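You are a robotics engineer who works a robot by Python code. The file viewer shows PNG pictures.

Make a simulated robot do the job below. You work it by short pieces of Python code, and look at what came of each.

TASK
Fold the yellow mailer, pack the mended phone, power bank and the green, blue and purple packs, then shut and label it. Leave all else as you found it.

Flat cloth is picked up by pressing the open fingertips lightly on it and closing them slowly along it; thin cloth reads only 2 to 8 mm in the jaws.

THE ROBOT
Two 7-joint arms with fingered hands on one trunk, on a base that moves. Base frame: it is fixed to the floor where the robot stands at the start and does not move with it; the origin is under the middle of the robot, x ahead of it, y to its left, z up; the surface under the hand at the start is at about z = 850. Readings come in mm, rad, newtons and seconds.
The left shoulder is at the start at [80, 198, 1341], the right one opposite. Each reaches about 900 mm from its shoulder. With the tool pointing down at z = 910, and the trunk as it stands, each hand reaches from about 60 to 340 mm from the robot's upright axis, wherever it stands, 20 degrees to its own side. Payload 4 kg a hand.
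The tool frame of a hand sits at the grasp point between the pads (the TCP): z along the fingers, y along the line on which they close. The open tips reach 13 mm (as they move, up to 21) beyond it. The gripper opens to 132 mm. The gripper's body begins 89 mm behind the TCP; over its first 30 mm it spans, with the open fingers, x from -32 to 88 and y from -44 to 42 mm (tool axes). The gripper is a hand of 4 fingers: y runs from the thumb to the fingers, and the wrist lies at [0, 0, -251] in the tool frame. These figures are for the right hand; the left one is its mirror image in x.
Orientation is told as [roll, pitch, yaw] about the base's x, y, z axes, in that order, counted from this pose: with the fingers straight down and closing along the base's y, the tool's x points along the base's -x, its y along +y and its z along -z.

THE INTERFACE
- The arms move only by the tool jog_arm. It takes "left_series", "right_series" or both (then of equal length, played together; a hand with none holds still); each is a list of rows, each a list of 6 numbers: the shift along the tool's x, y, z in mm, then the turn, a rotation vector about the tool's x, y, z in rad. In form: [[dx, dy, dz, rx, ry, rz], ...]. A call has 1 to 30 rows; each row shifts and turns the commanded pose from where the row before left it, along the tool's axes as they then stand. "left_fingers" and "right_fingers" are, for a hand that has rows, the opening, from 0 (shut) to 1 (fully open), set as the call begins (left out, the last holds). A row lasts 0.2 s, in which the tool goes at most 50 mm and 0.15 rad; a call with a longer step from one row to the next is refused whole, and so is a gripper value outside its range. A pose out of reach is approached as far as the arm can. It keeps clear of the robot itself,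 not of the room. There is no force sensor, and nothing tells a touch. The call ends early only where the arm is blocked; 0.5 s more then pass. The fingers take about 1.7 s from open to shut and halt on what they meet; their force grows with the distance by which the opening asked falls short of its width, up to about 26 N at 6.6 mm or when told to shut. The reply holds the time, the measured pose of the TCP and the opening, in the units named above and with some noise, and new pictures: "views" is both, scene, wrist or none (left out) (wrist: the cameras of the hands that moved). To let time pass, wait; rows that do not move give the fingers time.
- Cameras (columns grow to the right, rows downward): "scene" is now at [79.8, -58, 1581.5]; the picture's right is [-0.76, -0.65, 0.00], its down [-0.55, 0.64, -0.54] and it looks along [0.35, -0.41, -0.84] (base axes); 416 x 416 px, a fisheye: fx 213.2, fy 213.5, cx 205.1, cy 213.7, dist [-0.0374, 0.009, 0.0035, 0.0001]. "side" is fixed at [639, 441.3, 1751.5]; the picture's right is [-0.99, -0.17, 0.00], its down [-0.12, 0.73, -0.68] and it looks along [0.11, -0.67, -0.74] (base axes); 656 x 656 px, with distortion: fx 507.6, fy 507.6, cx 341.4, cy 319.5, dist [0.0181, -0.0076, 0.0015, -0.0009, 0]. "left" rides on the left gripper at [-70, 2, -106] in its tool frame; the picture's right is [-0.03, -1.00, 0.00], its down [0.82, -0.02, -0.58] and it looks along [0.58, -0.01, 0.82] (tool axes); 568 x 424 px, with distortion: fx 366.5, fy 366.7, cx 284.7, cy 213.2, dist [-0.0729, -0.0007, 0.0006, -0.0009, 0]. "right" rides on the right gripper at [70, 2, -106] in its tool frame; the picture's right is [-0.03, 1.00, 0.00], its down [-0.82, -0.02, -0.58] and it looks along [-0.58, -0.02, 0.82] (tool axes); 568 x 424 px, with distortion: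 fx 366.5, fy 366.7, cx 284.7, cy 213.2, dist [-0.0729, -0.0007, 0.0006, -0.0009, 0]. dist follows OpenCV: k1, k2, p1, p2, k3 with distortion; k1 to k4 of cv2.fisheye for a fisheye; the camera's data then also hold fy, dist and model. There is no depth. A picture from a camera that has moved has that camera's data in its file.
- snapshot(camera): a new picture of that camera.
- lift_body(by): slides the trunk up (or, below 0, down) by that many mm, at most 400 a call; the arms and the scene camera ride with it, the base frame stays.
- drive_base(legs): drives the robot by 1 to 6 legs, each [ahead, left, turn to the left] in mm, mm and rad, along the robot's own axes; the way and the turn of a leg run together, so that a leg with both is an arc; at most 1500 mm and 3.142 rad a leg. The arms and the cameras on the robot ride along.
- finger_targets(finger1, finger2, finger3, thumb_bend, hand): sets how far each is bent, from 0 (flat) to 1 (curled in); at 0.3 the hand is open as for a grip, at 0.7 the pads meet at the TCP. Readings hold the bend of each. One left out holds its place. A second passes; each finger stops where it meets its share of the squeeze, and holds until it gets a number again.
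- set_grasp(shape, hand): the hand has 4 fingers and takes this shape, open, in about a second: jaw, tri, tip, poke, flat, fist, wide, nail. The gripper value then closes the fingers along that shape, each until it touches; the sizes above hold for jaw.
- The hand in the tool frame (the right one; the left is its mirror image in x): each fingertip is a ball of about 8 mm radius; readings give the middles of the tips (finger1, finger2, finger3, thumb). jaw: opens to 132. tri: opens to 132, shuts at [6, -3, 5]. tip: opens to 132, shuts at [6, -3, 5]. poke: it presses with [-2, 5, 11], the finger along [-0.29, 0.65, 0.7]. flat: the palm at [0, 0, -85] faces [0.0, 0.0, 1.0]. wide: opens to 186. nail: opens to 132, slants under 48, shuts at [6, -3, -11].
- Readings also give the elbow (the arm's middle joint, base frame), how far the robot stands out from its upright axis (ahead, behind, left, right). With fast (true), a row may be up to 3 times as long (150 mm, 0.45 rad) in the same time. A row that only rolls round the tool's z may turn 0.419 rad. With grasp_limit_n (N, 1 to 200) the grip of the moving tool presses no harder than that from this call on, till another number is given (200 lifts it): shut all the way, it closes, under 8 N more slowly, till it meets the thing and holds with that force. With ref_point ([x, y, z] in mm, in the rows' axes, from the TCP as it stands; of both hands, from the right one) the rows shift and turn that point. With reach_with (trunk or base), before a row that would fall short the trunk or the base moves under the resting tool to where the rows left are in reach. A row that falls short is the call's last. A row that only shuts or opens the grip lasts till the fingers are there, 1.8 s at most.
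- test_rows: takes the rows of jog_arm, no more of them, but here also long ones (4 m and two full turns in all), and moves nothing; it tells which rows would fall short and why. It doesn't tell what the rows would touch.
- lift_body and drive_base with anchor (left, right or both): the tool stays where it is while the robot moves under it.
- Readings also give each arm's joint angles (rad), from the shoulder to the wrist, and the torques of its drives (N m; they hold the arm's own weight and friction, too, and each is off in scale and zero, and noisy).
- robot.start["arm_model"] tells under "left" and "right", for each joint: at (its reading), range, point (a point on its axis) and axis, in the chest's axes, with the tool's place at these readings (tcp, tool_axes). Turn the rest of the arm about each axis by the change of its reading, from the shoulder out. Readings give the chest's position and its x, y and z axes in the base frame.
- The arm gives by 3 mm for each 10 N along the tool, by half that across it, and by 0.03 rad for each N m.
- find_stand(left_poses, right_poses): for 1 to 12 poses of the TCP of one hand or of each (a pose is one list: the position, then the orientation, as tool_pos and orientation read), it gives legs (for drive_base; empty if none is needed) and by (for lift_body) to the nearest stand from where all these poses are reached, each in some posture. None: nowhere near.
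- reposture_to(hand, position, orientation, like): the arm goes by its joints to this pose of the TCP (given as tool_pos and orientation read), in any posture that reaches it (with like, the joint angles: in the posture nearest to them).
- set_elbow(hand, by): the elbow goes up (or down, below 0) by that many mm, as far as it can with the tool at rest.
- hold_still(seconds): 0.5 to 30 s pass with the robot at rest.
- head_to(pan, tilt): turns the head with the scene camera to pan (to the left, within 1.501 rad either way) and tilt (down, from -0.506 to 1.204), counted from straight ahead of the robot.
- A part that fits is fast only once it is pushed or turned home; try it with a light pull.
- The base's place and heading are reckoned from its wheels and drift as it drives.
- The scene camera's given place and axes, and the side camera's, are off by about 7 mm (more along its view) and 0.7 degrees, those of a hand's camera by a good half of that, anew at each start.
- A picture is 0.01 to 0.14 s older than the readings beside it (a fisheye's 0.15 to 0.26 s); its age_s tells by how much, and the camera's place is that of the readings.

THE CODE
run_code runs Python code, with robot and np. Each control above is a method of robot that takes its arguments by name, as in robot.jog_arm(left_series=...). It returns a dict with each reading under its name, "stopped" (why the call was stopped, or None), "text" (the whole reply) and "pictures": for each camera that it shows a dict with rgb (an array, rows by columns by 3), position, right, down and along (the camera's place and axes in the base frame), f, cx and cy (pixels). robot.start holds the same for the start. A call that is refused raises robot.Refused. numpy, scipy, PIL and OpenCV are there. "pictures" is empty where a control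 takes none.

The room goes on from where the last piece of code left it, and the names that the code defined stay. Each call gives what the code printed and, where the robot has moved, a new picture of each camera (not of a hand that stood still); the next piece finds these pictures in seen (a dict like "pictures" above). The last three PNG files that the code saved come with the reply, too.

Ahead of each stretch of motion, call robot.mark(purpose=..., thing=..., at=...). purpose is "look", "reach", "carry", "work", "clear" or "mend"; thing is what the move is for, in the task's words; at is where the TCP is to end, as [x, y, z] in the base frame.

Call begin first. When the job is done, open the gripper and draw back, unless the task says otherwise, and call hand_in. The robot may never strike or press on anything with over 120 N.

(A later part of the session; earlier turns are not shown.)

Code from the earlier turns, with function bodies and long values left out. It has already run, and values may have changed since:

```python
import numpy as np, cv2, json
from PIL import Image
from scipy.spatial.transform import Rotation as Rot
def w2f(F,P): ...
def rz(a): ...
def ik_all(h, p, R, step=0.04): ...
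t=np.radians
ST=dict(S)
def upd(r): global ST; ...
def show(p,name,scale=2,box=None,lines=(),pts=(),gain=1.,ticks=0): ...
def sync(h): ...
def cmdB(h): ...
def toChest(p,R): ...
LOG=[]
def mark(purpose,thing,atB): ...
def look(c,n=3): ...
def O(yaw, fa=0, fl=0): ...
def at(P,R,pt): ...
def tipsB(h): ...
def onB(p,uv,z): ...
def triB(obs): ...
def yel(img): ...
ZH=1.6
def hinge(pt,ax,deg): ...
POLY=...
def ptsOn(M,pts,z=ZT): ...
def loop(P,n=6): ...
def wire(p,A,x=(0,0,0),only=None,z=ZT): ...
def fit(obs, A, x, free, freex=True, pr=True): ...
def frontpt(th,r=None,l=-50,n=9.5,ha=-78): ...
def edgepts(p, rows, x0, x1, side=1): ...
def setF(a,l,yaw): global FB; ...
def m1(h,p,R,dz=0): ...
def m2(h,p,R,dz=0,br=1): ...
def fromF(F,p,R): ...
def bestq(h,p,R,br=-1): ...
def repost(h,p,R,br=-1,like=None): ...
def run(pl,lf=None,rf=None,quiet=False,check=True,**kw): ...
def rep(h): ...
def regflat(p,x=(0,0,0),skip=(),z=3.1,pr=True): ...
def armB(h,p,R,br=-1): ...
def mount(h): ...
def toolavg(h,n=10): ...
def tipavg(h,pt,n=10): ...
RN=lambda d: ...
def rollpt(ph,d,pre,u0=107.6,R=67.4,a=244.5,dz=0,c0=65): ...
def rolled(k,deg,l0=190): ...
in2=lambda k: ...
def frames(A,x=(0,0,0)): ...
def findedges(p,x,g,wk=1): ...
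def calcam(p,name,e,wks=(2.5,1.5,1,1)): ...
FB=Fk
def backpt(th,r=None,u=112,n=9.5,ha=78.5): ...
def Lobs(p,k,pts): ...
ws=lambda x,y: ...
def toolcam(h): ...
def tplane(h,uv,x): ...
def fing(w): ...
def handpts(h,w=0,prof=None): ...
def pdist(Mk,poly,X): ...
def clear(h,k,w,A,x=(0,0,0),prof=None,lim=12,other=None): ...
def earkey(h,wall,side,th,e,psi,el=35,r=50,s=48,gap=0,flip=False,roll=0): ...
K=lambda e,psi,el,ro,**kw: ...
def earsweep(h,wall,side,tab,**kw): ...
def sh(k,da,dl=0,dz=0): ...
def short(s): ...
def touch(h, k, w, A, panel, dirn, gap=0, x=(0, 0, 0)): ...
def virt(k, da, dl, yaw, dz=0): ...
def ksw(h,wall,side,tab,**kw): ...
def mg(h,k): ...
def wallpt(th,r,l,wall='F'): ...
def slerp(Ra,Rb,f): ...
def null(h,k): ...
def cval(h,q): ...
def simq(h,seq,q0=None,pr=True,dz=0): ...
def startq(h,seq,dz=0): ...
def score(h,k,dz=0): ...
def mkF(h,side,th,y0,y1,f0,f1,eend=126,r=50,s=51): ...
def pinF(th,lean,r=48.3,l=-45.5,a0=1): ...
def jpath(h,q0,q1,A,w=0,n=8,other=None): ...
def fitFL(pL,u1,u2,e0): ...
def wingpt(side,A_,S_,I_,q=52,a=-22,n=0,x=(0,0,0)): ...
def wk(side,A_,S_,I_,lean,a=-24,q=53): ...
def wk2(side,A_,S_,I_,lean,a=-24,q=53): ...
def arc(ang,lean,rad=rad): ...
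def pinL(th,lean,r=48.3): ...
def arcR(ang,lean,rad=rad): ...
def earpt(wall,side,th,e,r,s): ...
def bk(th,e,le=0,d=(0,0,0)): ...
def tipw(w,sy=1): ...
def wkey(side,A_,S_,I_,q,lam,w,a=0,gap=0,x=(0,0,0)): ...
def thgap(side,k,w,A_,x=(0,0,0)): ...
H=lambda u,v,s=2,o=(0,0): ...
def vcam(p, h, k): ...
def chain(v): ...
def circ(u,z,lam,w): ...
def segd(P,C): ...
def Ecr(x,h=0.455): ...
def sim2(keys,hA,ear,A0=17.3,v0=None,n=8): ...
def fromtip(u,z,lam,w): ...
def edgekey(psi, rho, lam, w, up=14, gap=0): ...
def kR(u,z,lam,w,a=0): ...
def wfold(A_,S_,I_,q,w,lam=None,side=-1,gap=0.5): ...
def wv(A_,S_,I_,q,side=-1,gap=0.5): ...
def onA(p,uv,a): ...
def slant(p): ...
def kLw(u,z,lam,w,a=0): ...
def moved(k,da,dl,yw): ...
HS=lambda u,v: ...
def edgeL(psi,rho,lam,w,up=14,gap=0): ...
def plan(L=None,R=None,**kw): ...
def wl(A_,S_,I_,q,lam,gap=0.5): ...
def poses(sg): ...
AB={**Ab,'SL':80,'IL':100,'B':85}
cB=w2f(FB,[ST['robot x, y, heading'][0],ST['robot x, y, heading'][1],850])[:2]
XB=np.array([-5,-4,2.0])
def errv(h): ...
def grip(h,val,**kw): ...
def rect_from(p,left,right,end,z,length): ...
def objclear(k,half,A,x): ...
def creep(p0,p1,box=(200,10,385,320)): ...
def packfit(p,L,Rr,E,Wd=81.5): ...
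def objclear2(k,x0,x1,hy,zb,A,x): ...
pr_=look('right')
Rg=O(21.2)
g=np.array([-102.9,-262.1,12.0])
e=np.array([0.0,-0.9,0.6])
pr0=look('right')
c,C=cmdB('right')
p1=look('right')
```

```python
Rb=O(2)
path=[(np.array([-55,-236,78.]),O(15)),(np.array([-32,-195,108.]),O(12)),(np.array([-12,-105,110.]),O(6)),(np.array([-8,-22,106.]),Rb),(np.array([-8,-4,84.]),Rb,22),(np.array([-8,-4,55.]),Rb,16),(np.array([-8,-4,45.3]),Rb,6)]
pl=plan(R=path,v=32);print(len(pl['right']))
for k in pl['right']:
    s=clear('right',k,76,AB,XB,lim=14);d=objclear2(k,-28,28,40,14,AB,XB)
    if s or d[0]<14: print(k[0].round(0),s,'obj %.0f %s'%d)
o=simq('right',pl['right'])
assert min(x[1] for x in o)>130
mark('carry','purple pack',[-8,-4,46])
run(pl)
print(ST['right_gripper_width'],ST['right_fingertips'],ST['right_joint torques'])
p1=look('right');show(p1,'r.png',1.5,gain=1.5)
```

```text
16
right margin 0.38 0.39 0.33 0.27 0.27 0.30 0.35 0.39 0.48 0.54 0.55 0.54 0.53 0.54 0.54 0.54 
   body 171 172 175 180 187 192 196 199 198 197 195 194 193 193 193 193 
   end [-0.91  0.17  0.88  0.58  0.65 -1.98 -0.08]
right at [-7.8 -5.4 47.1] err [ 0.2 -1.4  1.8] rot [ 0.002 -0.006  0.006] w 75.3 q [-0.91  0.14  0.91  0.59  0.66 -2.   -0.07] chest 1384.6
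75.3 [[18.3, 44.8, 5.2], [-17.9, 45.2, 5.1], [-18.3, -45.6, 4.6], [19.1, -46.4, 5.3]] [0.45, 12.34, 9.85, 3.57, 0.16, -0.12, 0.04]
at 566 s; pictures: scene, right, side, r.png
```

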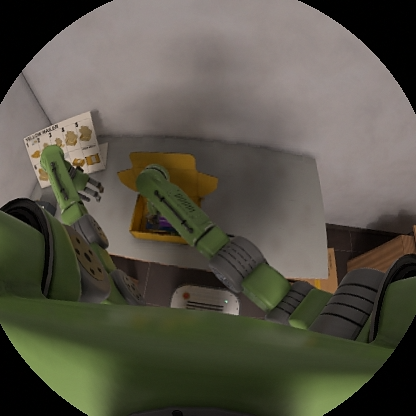

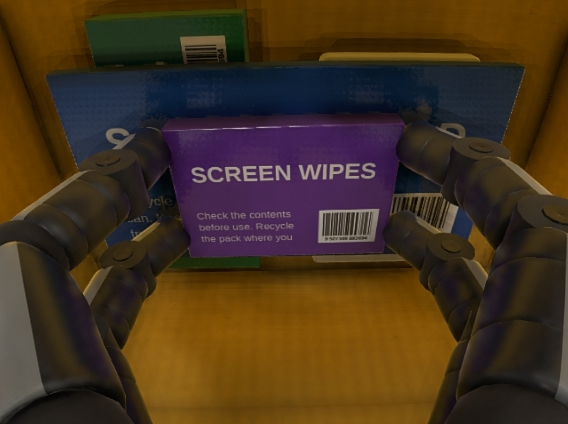

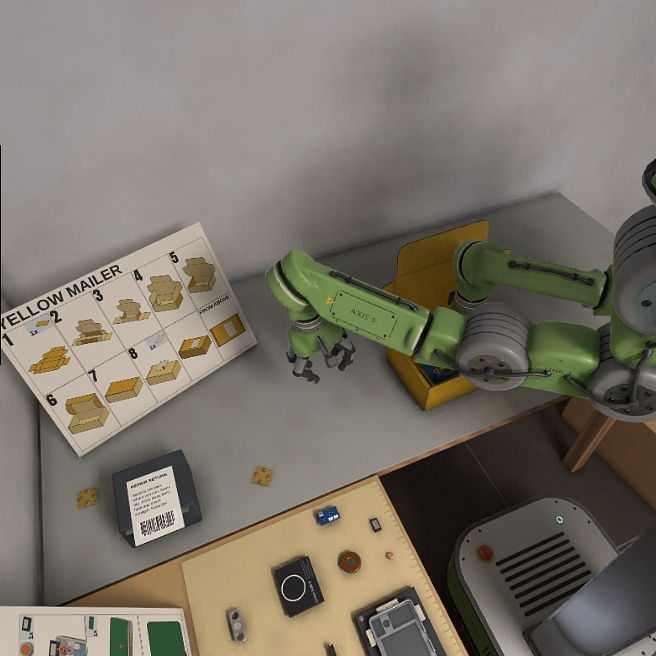

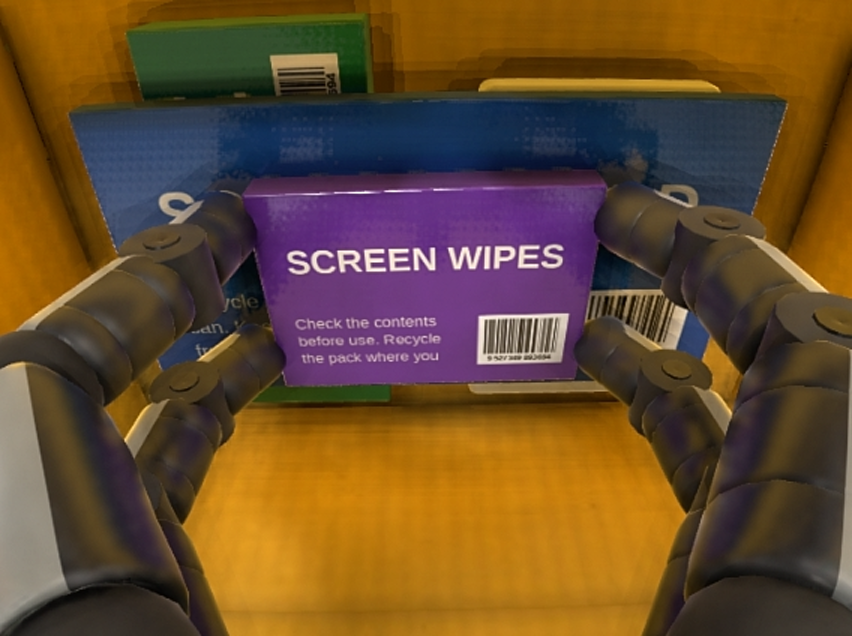

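```python
def lidA(theta,d,T=0):
    # theta: lid from upright, forward (deg); back wall comes from 85 to 90 on the way
    B=float(np.interp(theta,[-5,30],[85,90]));return {**AB,'B':B,'Lid':theta+90-B,'dL':d,'dR':d,'T':T}
def flapkey(side,A,x,gam=18,rho=111.5,s=38,back=0,n=0):
    M=frames(A,x)['dL' if side>0 else 'dR'];Rm=M[:3,:3]
    zt=np.array([-np.cos(t(gam)),-side*np.sin(t(gam)),0]);yt=np.array([0,0,1.]);Rt=Rm@np.c_[np.cross(yt,zt),yt,zt]
    P=(M@np.array([153+rho,side*(109+s),ZH+n,1]))[:3]
    return at(P,Rt,(0,0,5+back))
X0=np.zeros(3)
def lidseq(side,x,thmax=45):
    o=[flapkey(side,lidA(-5,0),x,back=45)]+[flapkey(side,lidA(-5,d),x) for d in (0,24,48,72,95)]+[flapkey(side,lidA(th,95),x) for th in np.linspace(5,thmax,5)]
    return o+[flapkey(side,lidA(thmax,93),x,back=45)]
def best(h,k):
    pc_,Rc=toChest(k[0],k[1]);c=[x for x in ik_all(h,pc_,Rc,0.015) if x[1][5]<0]
    if not c: return (-1,0,np.zeros(7))
    b=max(c,key=lambda x:x[0]);return (b[0],cval(h,b[1]),b[1])
print(flapkey(1,lidA(-5,0),XB)[1].round(2),flapkey(1,lidA(-5,90),XB)[1].round(2),O(180).round(2))
for ra,rl,dz in [(-400,-189,0),(-487,0,0),(-487,0,35),(-540,0,35),(-440,0,35),(-540,0,0)]:
    print('stand',ra,rl,dz)
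    for h,side in (('left',1),('right',-1)):
        o=[best(h,virt(k,ra-cB[0],rl-cB[1],0,dz)) for k in lidseq(side,XB)]
        print('  ',h,' '.join('%.2f/%d'%(x[0],x[1]) for x in o))
```

```text
[[ 0.06 -1.   -0.07]
 [-0.95 -0.03 -0.31]
 [ 0.31  0.09 -0.95]] [[ 0.97  0.03  0.22]
 [ 0.03 -1.    0.01]
 [ 0.22  0.   -0.97]] [[ 1. -0.  0.]
 [-0. -1.  0.]
 [ 0.  0. -1.]]
stand -400 -189 0
   left 0.02/210 0.11/191 0.11/153 0.17/127 0.26/114 0.30/113 0.50/106 0.41/92 0.26/74 0.22/62 0.23/73 0.18/89
   right 0.26/200 0.39/198 0.40/190 0.42/190 0.43/194 0.39/197 0.52/202 0.68/211 0.75/219 0.62/238 0.51/254 0.37/278
stand -487 0 0
   left 0.25/227 0.36/218 0.35/192 0.40/176 0.42/173 0.40/178 0.57/169 0.70/169 0.55/169 0.48/177 0.45/188 0.35/207
   right 0.26/244 0.36/235 0.40/205 0.42/188 0.43/183 0.43/186 0.60/174 0.74/170 0.57/165 0.48/168 0.46/175 0.32/185
stand -487 0 35
   left 0.34/223 0.44/217 0.47/190 0.51/176 0.53/174 0.52/178 0.69/170 0.71/170 0.57/171 0.51/177 0.51/189 0.40/206
   right 0.33/240 0.44/234 0.51/205 0.53/188 0.54/183 0.54/186 0.72/174 0.74/171 0.59/167 0.51/169 0.50/177 0.40/186
stand -540 0 35
   left 0.39/260 0.50/255 0.59/223 0.61/203 0.62/195 0.61/198 0.75/183 0.88/178 0.72/171 0.63/172 0.62/179 0.51/183
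   right 0.41/276 0.51/271 0.58/239 0.65/214 0.65/204 0.65/203 0.77/190 0.91/179 0.75/171 0.65/170 0.64/172 0.51/170
stand -440 0 35
   left 0.20/189 0.33/185 0.37/163 0.43/155 0.47/157 0.45/165 0.64/164 0.56/169 0.44/177 0.40/192 0.42/210 0.34/241
   right 0.27/207 0.39/201 0.39/178 0.45/165 0.49/164 0.48/171 0.67/167 0.59/167 0.47/169 0.40/178 0.43/192 0.30/217
stand -540 0 0
   left 0.31/263 0.42/256 0.51/224 0.51/204 0.52/196 0.50/199 0.63/184 0.84/178 0.72/171 0.61/171 0.58/176 0.47/183
   right 0.33/278 0.43/271 0.51/239 0.55/216 0.56/205 0.56/204 0.68/188 0.87/181 0.74/171 0.63/166 0.58/168 0.46/169
at 566 s; pictures: none, as the robot has not moved
```

```python
print(AB, XB, cB)
rep('R') if False else None
```

```text
{'F': 90, 'B': 85, 'eBR': 90, 'eFR': 90, 'eBL': 90, 'eFL': 90, 'AL': 89.5, 'AR': 90.5, 'SR': 83, 'IR': 99, 'SL': 80, 'IL': 100} [-5. -4.  2.] [-399.71850755 -189.18865795]
at 566 s; pictures: none, as the robot has not moved
```

```python
rep('right');rep('left')
p,R=cmdB('right')
print(clear('right',(p,R),88,AB,XB,lim=25))
print(clear('right',(p+[0,0,30],R),88,AB,XB,lim=25))
mark('clear','purple pack',p+[0,0,80])
grip('right',88/132,grasp_limit_n=200)
pl=plan(R=[(p+[0,0,80],R)],v=25)
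run(pl)
```

```text
right at [-7.8 -5.4 47.1] err [ 0.2 -1.4  1.8] rot [ 0.002 -0.006  0.006] w 75.3 q [-0.91  0.14  0.91  0.59  0.66 -2.   -0.07] chest 1384.6
left at [ 16.4 289.9 124.3] err [-0.2 -0.3 -1.3] rot [0.002 0.    0.   ] w 40.5 q [ 0.83 -0.13  1.36  0.56  1.07 -2.38 -1.43] chest 1384.6


right w 91.3 [[18.5, 54.5, 5.8], [-17.4, 53.9, 5.1], [-18.5, -54.9, 5.2], [19.4, -52.2, 5.1]] t 567.8
right at [ -7.2  -6.5 126. ] err [ 0.8 -2.5  0.7] rot [ 0.002 -0.003  0.006] w 88.1 q [-0.9   0.1   1.14  0.55  0.8  -2.24  0.07] chest 1384.5
at 569 s; pictures: scene, right, side
```

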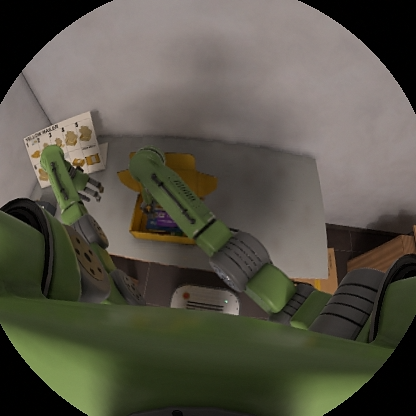

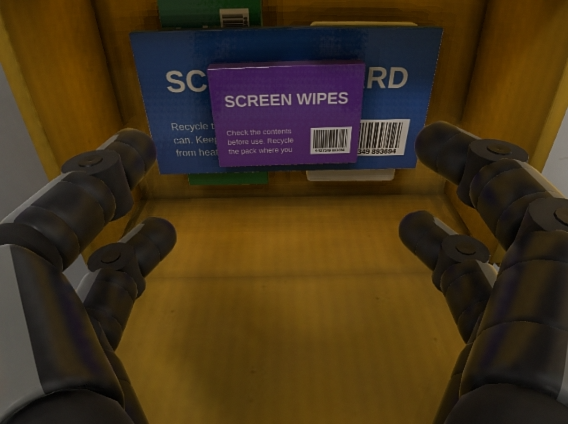

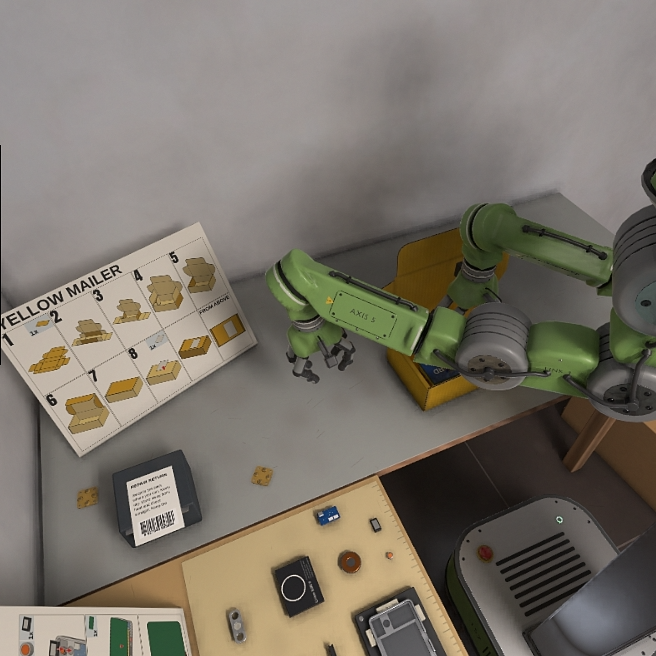

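```python
sR=lidseq(-1,XB);sL=lidseq(1,XB)
for tgt in [(-490,0),(-520,0),(-505,-15)]:
  for dz in (0,35):
    da,dl=tgt[0]-cB[0],tgt[1]-cB[1]
    print('stand',tgt,'dz',dz)
    for h,s in (('right',sR),('left',sL)):
        seq=[virt(k,da,dl,0,dz) for k in [cmdB(h)]+s]
        o=simq(h,seq,pr=False)
        print('  ',h,' '.join('%.2f'%x[0] for x in o),'| body',min(x[1] for x in o).__round__())
print([k for k in ST.keys()])
```

```text
stand (-490, 0) dz 0
   right 0.44 0.02 0.14 0.25 0.37 0.45 0.41 0.47 0.58 0.44 0.34 0.32 0.19 | body 159
   left 0.20 0.18 0.29 0.31 0.22 0.15 0.12 0.18 0.30 0.21 0.15 0.16 0.04 | body 151
stand (-490, 0) dz 35
   right 0.53 0.09 0.22 0.32 0.43 0.50 0.51 0.71 0.67 0.54 0.44 0.42 0.28 | body 163
   left 0.31 0.27 0.39 0.43 0.32 0.25 0.22 0.26 0.36 0.24 0.19 0.22 0.09 | body 152
stand (-520, 0) dz 0
   right 0.52 0.06 0.20 0.28 0.37 0.44 0.46 0.63 0.72 0.62 0.52 0.48 0.34 | body 164
   left 0.31 0.23 0.34 0.44 0.34 0.28 0.25 0.28 0.36 0.36 0.27 0.26 0.12 | body 156
stand (-520, 0) dz 35
   right 0.60 0.23 0.35 0.40 0.49 0.55 0.57 0.75 0.78 0.63 0.55 0.53 0.38 | body 165
   left 0.40 0.34 0.45 0.55 0.43 0.37 0.35 0.37 0.46 0.38 0.31 0.32 0.18 | body 156
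stand (-505, -15) dz 0
   right 0.50 0.02 0.14 0.23 0.32 0.39 0.42 0.61 0.76 0.62 0.50 0.46 0.32 | body 170
   left 0.26 0.18 0.30 0.41 0.29 0.23 0.19 0.23 0.35 0.28 0.21 0.23 0.11 | body 148
stand (-505, -15) dz 35
   right 0.58 0.17 0.31 0.38 0.46 0.52 0.55 0.71 0.72 0.58 0.48 0.47 0.33 | body 168
   left 0.37 0.30 0.42 0.49 0.38 0.33 0.29 0.33 0.42 0.29 0.24 0.26 0.14 | body 148
['stopped', 'text', 'time', 'left_tool_pos', 'left_orientation', 'left_gripper_width', 'left_shape', 'left_bend', 'left_fingertips', 'left_joint angles', 'left_joint torques', 'left_elbow', 'right_tool_pos', 'right_orientation', 'right_gripper_width', 'right_shape', 'right_bend', 'right_fingertips', 'right_joint angles', 'right_joint torques', 'right_elbow', 'trunk travel left (down, up)', 'robot x, y, heading', 'stands out', 'chest position', 'chest axes', 'head pan, tilt', 'pictures', 'arm_model', "left joints allow a turn about the tool's z of", "right joints allow a turn about the tool's z of", 'stopped (left hand)', 'left hand out of reach, approached as far as the arm can', 'stopped in row 14 (left hand)', 'stopped in row 4 (right hand)', 'stopped in row 5 (left hand)', 'stopped in row 4 (left hand)']
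at 569 s; pictures: none, as the robot has not moved
```

```python
print(FB, w2f(FB,[0,0,850]), ST['robot x, y, heading'], ST['stands out'], ST['trunk travel left (down, up)'])
seenp=[]
for r in LOG:
    if 'robot x, y, heading' in r:
        x=r['robot x, y, heading'];q=w2f(FB,[x[0],x[1],850])[:2].round(-1)
        if not seenp or np.abs(q-seenp[-1]).max()>15: seenp.append(q)
print(seenp)
print(np.degrees(ST['robot x, y, heading'][2]-FB[1]))
```

```text
([np.float64(513.2531603488277), np.float64(-293.0674469676503), np.float64(850.0)], np.float64(-1.0110601659054772)) [-520.86220961 -279.320414      0.        ] [140.7, -54.8, -1.043] [443.0, 275.0, 588.0, 290.0] [-796.0, 44.0]
[array([-410.,   40.]), array([-490.,   40.]), array([-400., -190.])]
-1.8300176919642033
at 569 s; pictures: none, as the robot has not moved
```

```python
k=sR[0]
mark('reach','yellow mailer lid flaps',k[0])
upd(robot.lift_body(by=35));sync('left');sync('right')
hd=ST['robot x, y, heading'][2]-FB[1]
d=rz(-hd)@np.array([-520-cB[0],0-cB[1],0])
r=upd(robot.drive_base(legs=[[float(d[0]),float(d[1]),0]],anchor='both'));sync('left');sync('right')
x=ST['robot x, y, heading'];cB=w2f(FB,[x[0],x[1],850])[:2]
print(cB,np.degrees(x[2]-FB[1]));rep('left');rep('right');print(r['text'][:300])
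```

```text
[-521.25109224    3.31804547] -1.486243014885709
left at [ 18.3 291.7 160.7] err [0. 0. 0.] rot [0. 0. 0.] w 40.5 q [ 0.33 -0.12  1.38  0.51  0.97 -2.2  -1.06] chest 1417.8
right at [ -7.6  -3.8 160.8] err [0. 0. 0.] rot [0. 0. 0.] w 88.1 q [-0.44  0.02  1.16  0.65  0.84 -2.31 -0.35] chest 1417.8
time: 575.4
left_tool_pos: [770.2, -153.7, 1010.7]
left_orientation: [0.177, 0.057, 2.135]
left_gripper_width: 40.5
left_shape: jaw
left_bend: [0.58, 0.58, 0.58, 0.58]
left_fingertips: [[-18.0, 28.6, 4.2], [18.0, 28.3, 4.3], [18.3, -28.1, 4.8], [-19.3, -27.8, 5.7]]
left_joint angles: [0.332, -0.115,
at 575 s; pictures: scene, right, left, side
```

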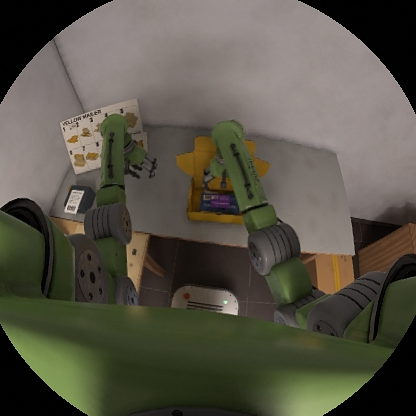

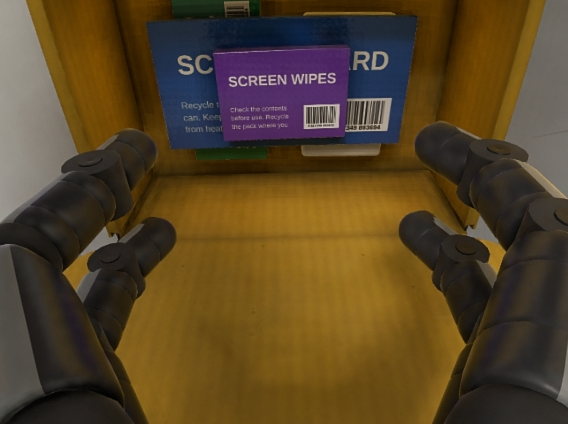

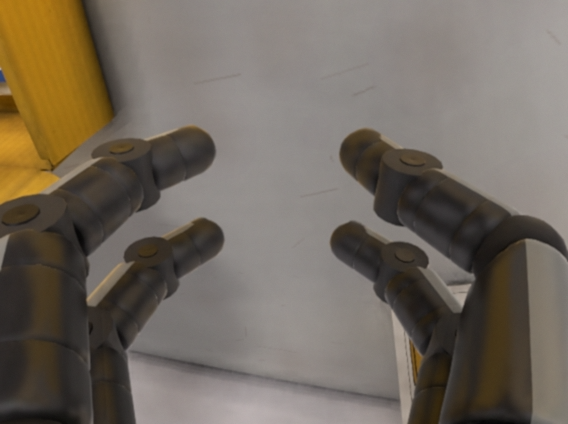

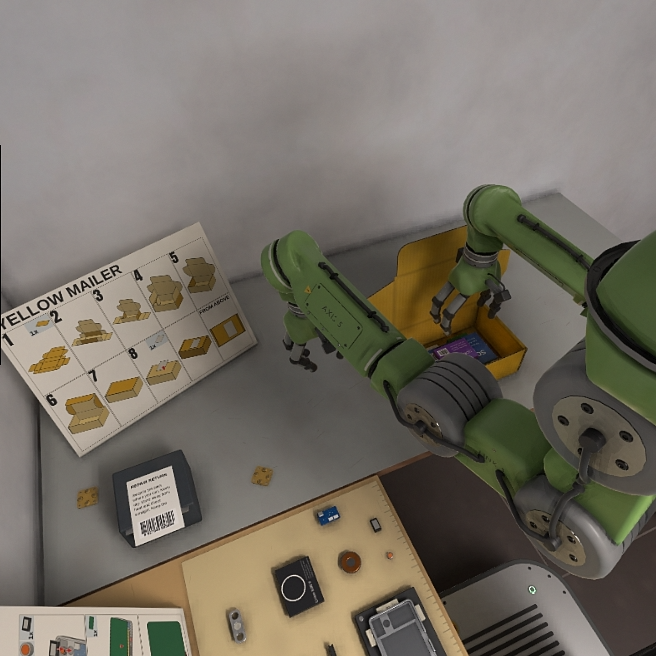

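```python
pR=look('right',4);pL=look('left',4);pS=look('side',4)
show(pR,'r.png',2,lines=wire(pR,AB,XB),gain=1.6)
show(pL,'l.png',3,box=(0,0,280,260),lines=wire(pL,AB,XB),gain=1.2)
show(pS,'s.png',5,box=(350,210,550,410),lines=wire(pS,AB,XB),gain=1.3)
```

```text
at 575 s; pictures: r.png, l.png, s.png
```

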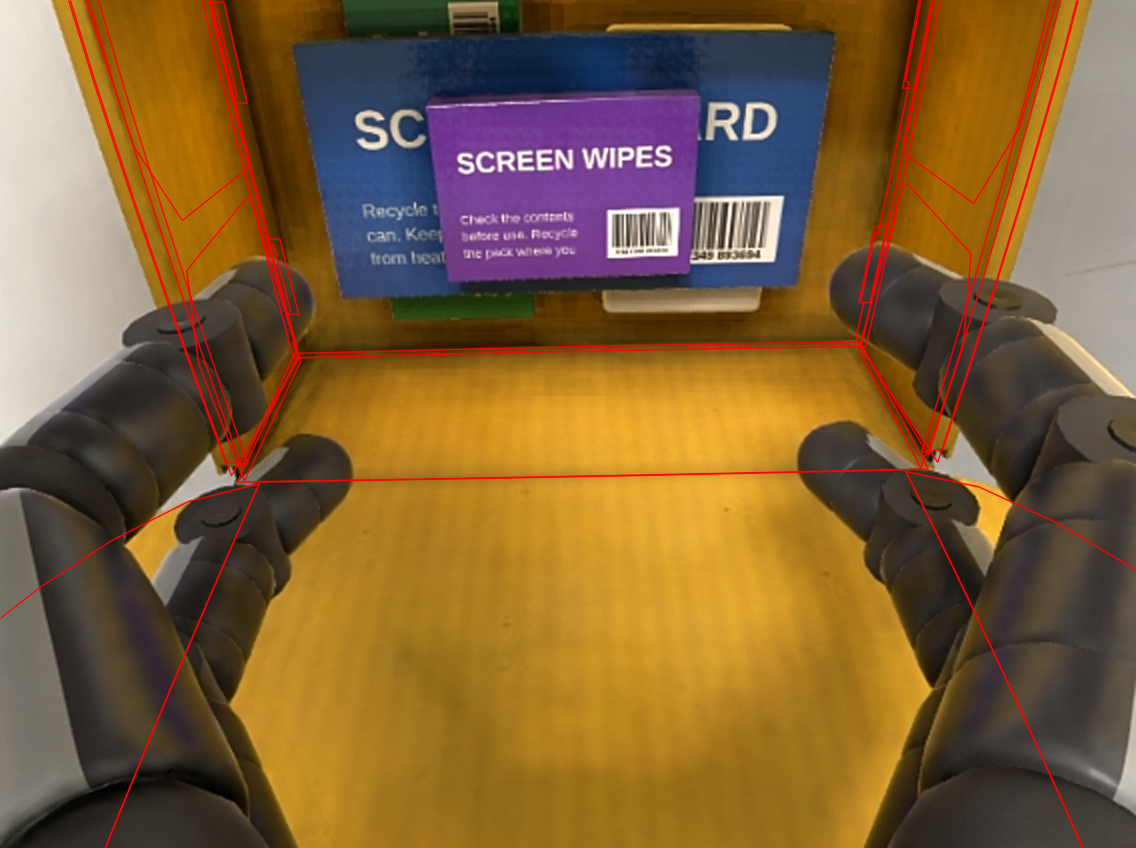

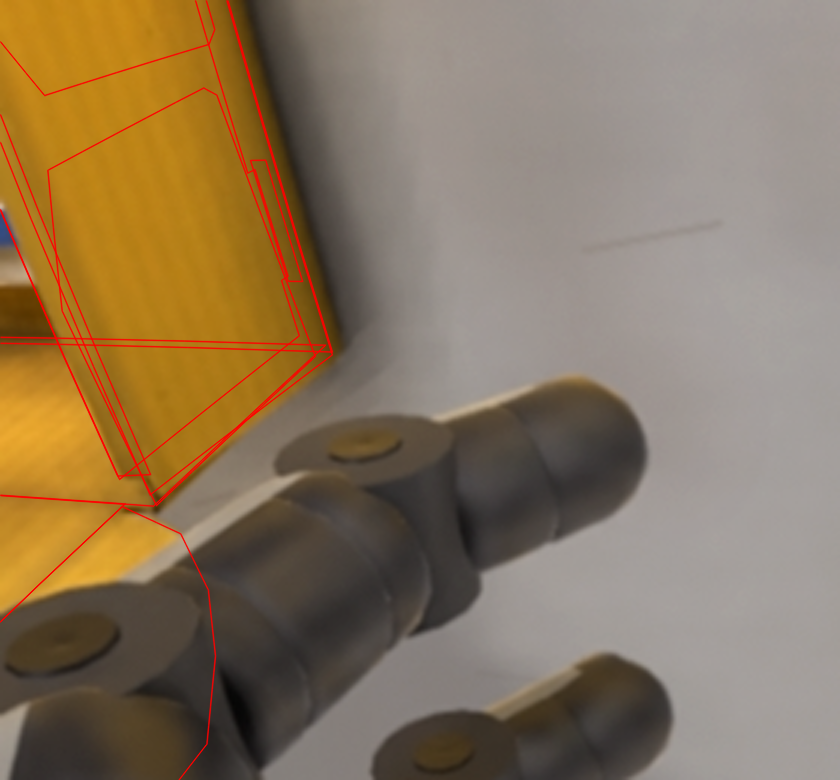

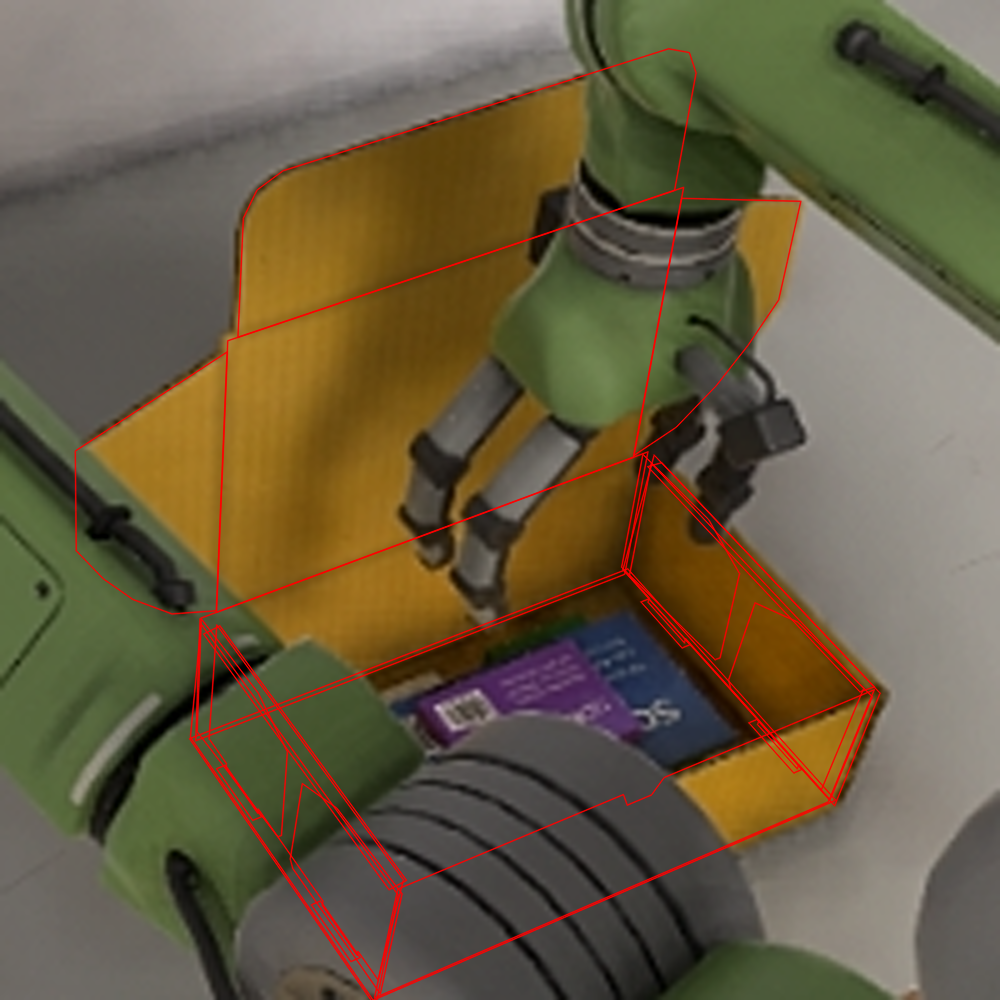

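```python
a=show(pR,None,10,box=(90,205,140,265),gain=1.8);b=show(pR,None,10,box=(445,200,495,260),gain=1.8)
Image.fromarray(np.hstack([a,b])).save('r.png')
show(pL,'l.png',8,box=(10,110,120,200),gain=1.3)
sR=lidseq(-1,XB);sL=lidseq(1,XB)
As=[lidA(-5,0)]+[lidA(-5,d) for d in (0,24,48,72,95)]+[lidA(th,95) for th in np.linspace(5,45,5)]+[lidA(45,93)]
ws=[40]+[2]*10+[30]
for kR,kL,A,w in zip(sR,sL,As,ws):
    print(kR[0].round(0),kL[0].round(0),'|',clear('right',kR,w,A,XB,lim=25,other=(kL,w)),'|',clear('left',kL,w,A,XB,lim=25))
print(POLY['dL'],POLY['T'],POLY['F'])
```

```text
[  98. -163.  236.] [ 86. 162. 236.] |  | 
[  93. -149.  194.] [ 83. 148. 194.] | dR:f3.0 -0.5, Lid:f3.0 14.2 | dL:th.0 -0.5, Lid:f3.0 14.2
[  77. -146.  195.] [ 67. 144. 195.] | dR:th.0 -0.5, Lid:f2.0 13.8 | dL:f3.0 -0.5, Lid:f2.0 13.8
[  64. -137.  196.] [ 54. 134. 196.] | dR:th.0 -0.5, Lid:f2.0 13.5 | dL:f3.0 -0.5, Lid:f2.0 13.5
[  55. -123.  197.] [ 47. 119. 197.] | dR:th.0 -0.5, Lid:f2.0 13.3, T:f2.1 24.4 | dL:f3.0 -0.5, Lid:f2.0 13.3, T:f2.1 24.4
[  53. -108.  197.] [ 45. 103. 197.] | dR:f3.0 -0.5, Lid:f2.0 10.7, T:f2.1.25 15.8 | dL:th.0 -0.5, Lid:f2.0 10.7, T:f2.1.25 15.8
[  31. -108.  190.] [ 23. 103. 190.] | dR:th.0 -0.5, Lid:f2.0 10.7, T:f2.1.25 15.8 | dL:f3.0 -0.5, Lid:f2.0 10.7, T:f2.1.25 15.8
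[  10. -109.  180.] [  3. 102. 180.] | dR:th.0 -0.5, Lid:f2.0 10.7, T:f2.1.25 15.8 | dL:f3.0 -0.5, Lid:f2.0 10.7, T:f2.1.25 15.8
[  -9. -110.  167.] [-16. 101. 167.] | dR:th.0 -0.5, Lid:f2.0 10.7, T:f2.1.25 15.8 | dL:th.0 -0.5, Lid:f2.0 10.7, T:f2.1.25 15.8
[ -24. -110.  151.] [-31. 101. 151.] | dR:th.0 -0.5, Lid:f2.0 10.7, T:f2.1.25 15.8 | dL:th.0 -0.5, Lid:f2.0 10.7, T:f2.1.25 15.8
[ -35. -111.  132.] [-42. 100. 132.] | dR:f3.0 -0.5, Lid:f2.0 10.7, T:f2.1.25 15.8, SR:th.0 24.2 | dL:f3.0 -0.5, Lid:f2.0 10.7, T:f2.1.25 15.8, SL:th.0 23.6
[ -75. -113.  153.] [-82. 100. 153.] | T:f2.0 24.2 | T:f2.0 24.2
[(154, 109), (162, 131), (179, 150), (197, 164), (218, 176.4), (271, 176.4), (295, 109)] [(300.5, -104.4), (357, -104.4), (368, -99), (373, -88), (373, 88), (368, 99), (357, 104.4), (300.5, 104.4)] [(-76.5, -117), (-153.3, -117), (-153.3, -10), (-144, -6), (-144, 6), (-153.3, 10), (-153.3, 117), (-76.5, 117)]
at 575 s; pictures: r.png, l.png
```

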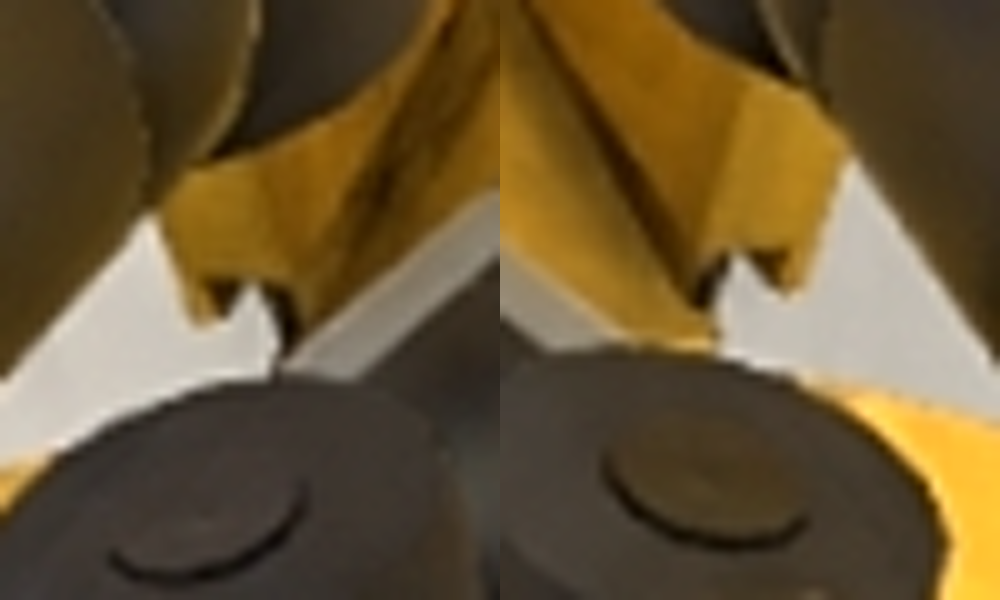

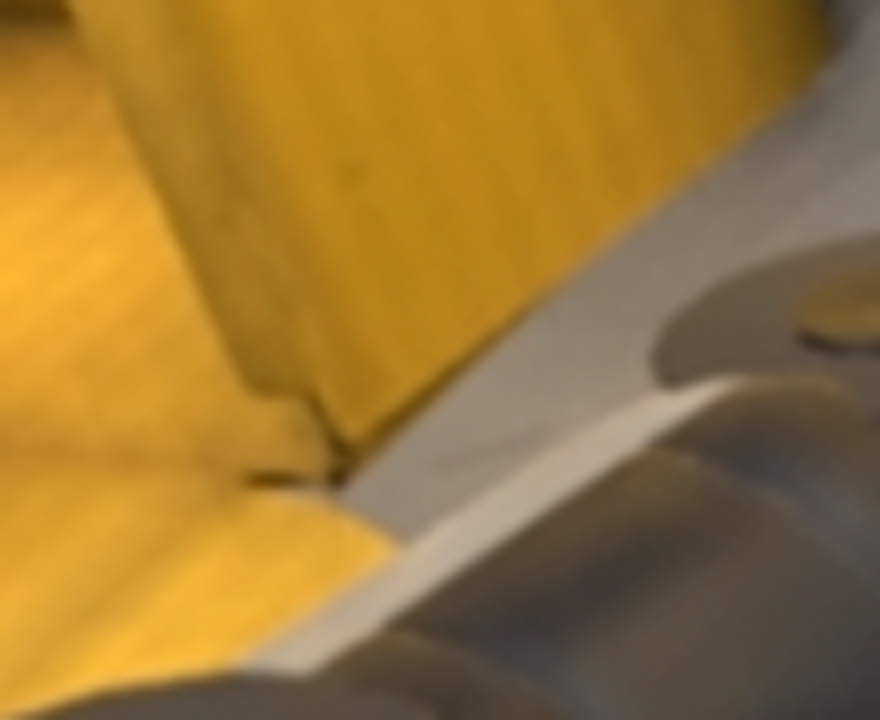

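```python
A0=lidA(-5,0)
def sl(R0,R1,f): return R0@Rot.from_rotvec(Rot.from_matrix(R0.T@R1).as_rotvec()*f).as_matrix()
kR0=flapkey(-1,A0,XB,back=45);kL0=flapkey(1,A0,XB,back=45)
cR=cmdB('right');cL=cmdB('left')
pl=plan(R=[(np.array([0,-150,235.]),sl(cR[1],kR0[1],0.6)),(np.array([50,-172,256.]),sl(cR[1],kR0[1],0.85)),(np.array([92,-167,250.]),kR0[1]),kR0],
        L=[(np.array([20,215,232.]),sl(cL[1],kL0[1],0.6)),(np.array([45,175,256.]),sl(cL[1],kL0[1],0.85)),(np.array([82,166,250.]),kL0[1]),kL0],v=30)
n=len(pl['right']);print(n)
for i in range(n):
    kr,kl=pl['right'][i],pl['left'][i];w=max(40,88-i*15)
    print(i,kr[0].round(0),kl[0].round(0),clear('right',kr,w,A0,XB,lim=25,other=(kl,40)),'|',clear('left',kl,40,A0,XB,lim=25))
simq('right',pl['right']);simq('left',pl['left']);
```

```text
15
0 [ -8. -13. 165.] [ 18. 289. 164.]  | 
1 [ -7. -36. 175.] [ 18. 281. 173.]  | 
2 [ -7. -60. 186.] [ 18. 272. 183.]  | 
3 [ -6. -81. 196.] [ 19. 263. 192.]  | 
4 [  -5. -101.  205.] [ 19. 253. 202.]  | 
5 [  -4. -118.  214.] [ 19. 242. 211.]  | 
6 [  -3. -133.  223.] [ 19. 232. 219.]  | 
7 [  -1. -145.  231.] [ 20. 221. 228.]  | 
8 [   2. -154.  239.] [ 21. 209. 236.]  | 
9 [  16. -164.  247.] [ 27. 195. 246.]  | 
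10 [  35. -170.  254.] [ 37. 182. 254.]  | 
11 [  55. -172.  256.] [ 49. 173. 256.]  | 
12 [  78. -170.  254.] [ 70. 169. 254.]  | 
13 [  94. -166.  247.] [ 84. 164. 246.]  | 
14 [  98. -163.  236.] [ 86. 162. 236.]  | 
right margin 0.46 0.42 0.39 0.36 0.35 0.30 0.26 0.20 0.16 0.13 0.09 0.08 0.10 0.15 0.18 
   body 197 193 189 185 183 182 182 183 187 198 215 232 251 264 266 
   end [ 0.05  0.61  0.62  0.68  1.47 -2.69 -1.97]
left margin 0.29 0.27 0.25 0.24 0.23 0.23 0.21 0.19 0.18 0.20 0.23 0.25 0.27 0.30 0.32 
   body 181 180 180 181 182 183 185 187 190 197 206 218 236 246 246 
   end [ 0.1   0.4   1.    0.47  1.35 -2.54 -2.04]
at 575 s; pictures: none, as the robot has not moved
```

```python
mark('reach','yellow mailer dust flaps',kR0[0])
run(pl,lf=40/132,rf=40/132,grasp_limit_n=200)
pR=look('right',4);pL=look('left',4);pS=look('side',4)
a=show(pR,None,1.5,lines=wire(pR,A0,XB,only=['dR','Lid','T','B','AR'],z=ZH),gain=1.4)
b=show(pL,None,1.5,lines=wire(pL,A0,XB,only=['dL','Lid','T','B','AL'],z=ZH),gain=1.2)
Image.fromarray(np.hstack([a,b])).save('h.png')
```

```text
left at [ 87.5 162.5 236.5] err [1.2 0.8 0.2] rot [ 0.001  0.001 -0.001] w 40.5 q [ 0.1   0.39  1.03  0.44  1.34 -2.53 -2.06] chest 1418.1
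right at [  98.5 -163.8  235.3] err [ 0.9 -0.8 -1. ] rot [-0.001 -0.001 -0.003] w 39.3 q [ 0.05  0.58  0.7   0.62  1.43 -2.64 -2.02] chest 1418.1
at 580 s; pictures: scene, right, left, side, h.png
```

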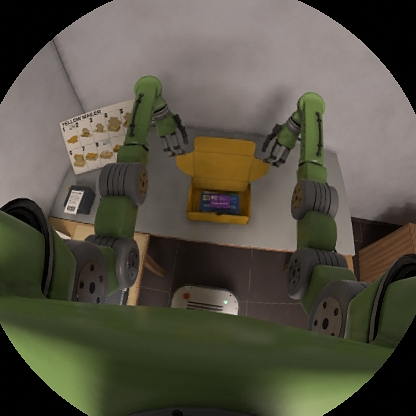

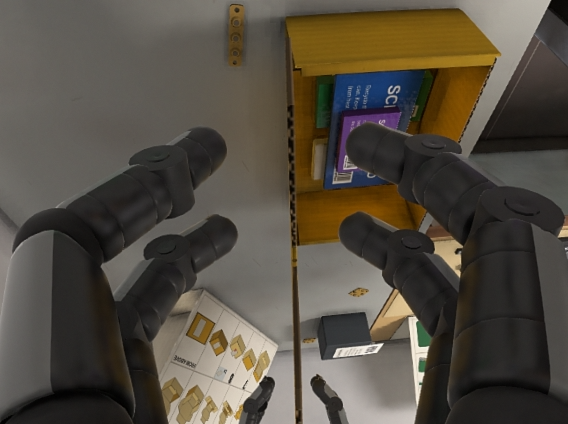

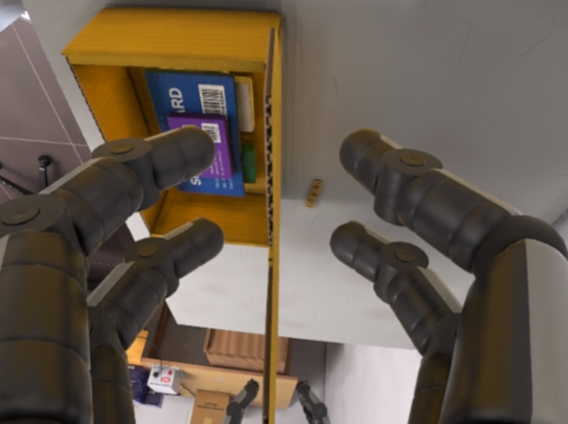

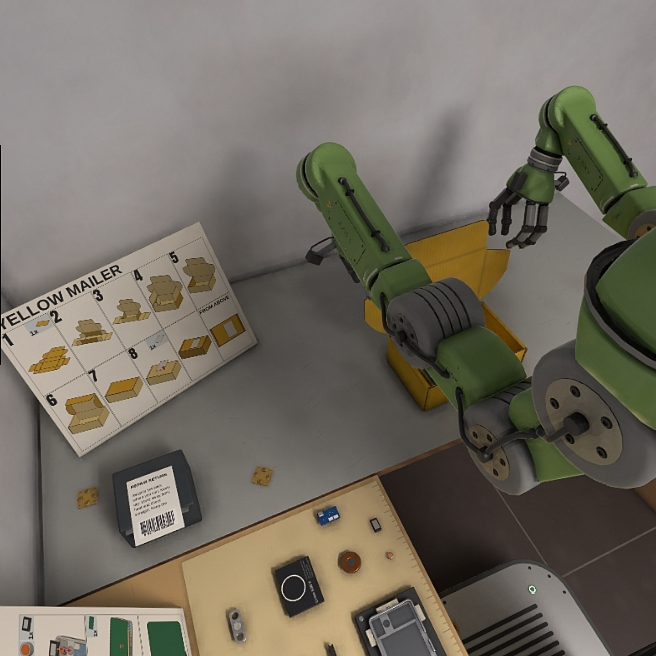

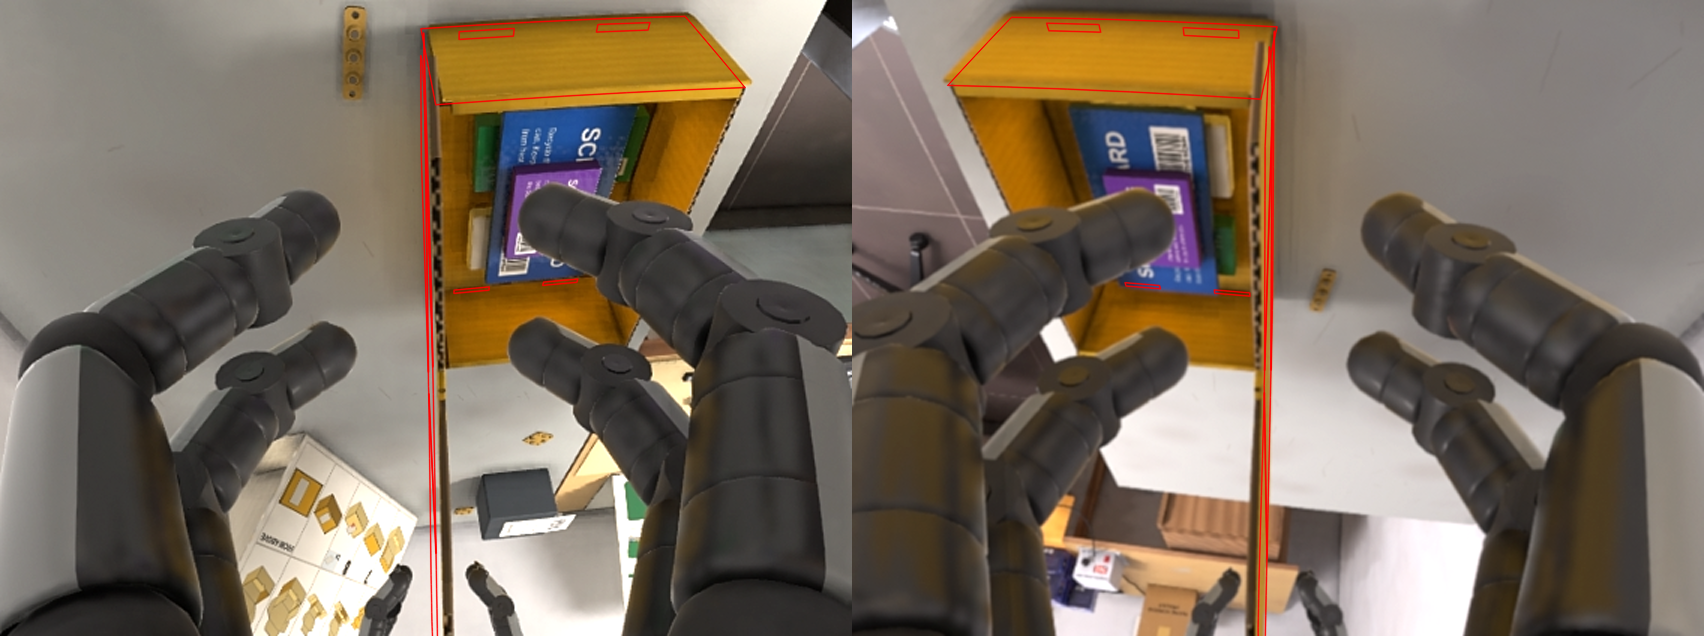

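```python
show(pR,'r.png',4,box=(260,0,520,280),gain=1.5,ticks=20)
show(pL,'l.png',4,box=(40,0,300,280),gain=1.2,ticks=20)
```

```text
at 580 s; pictures: r.png, l.png
```

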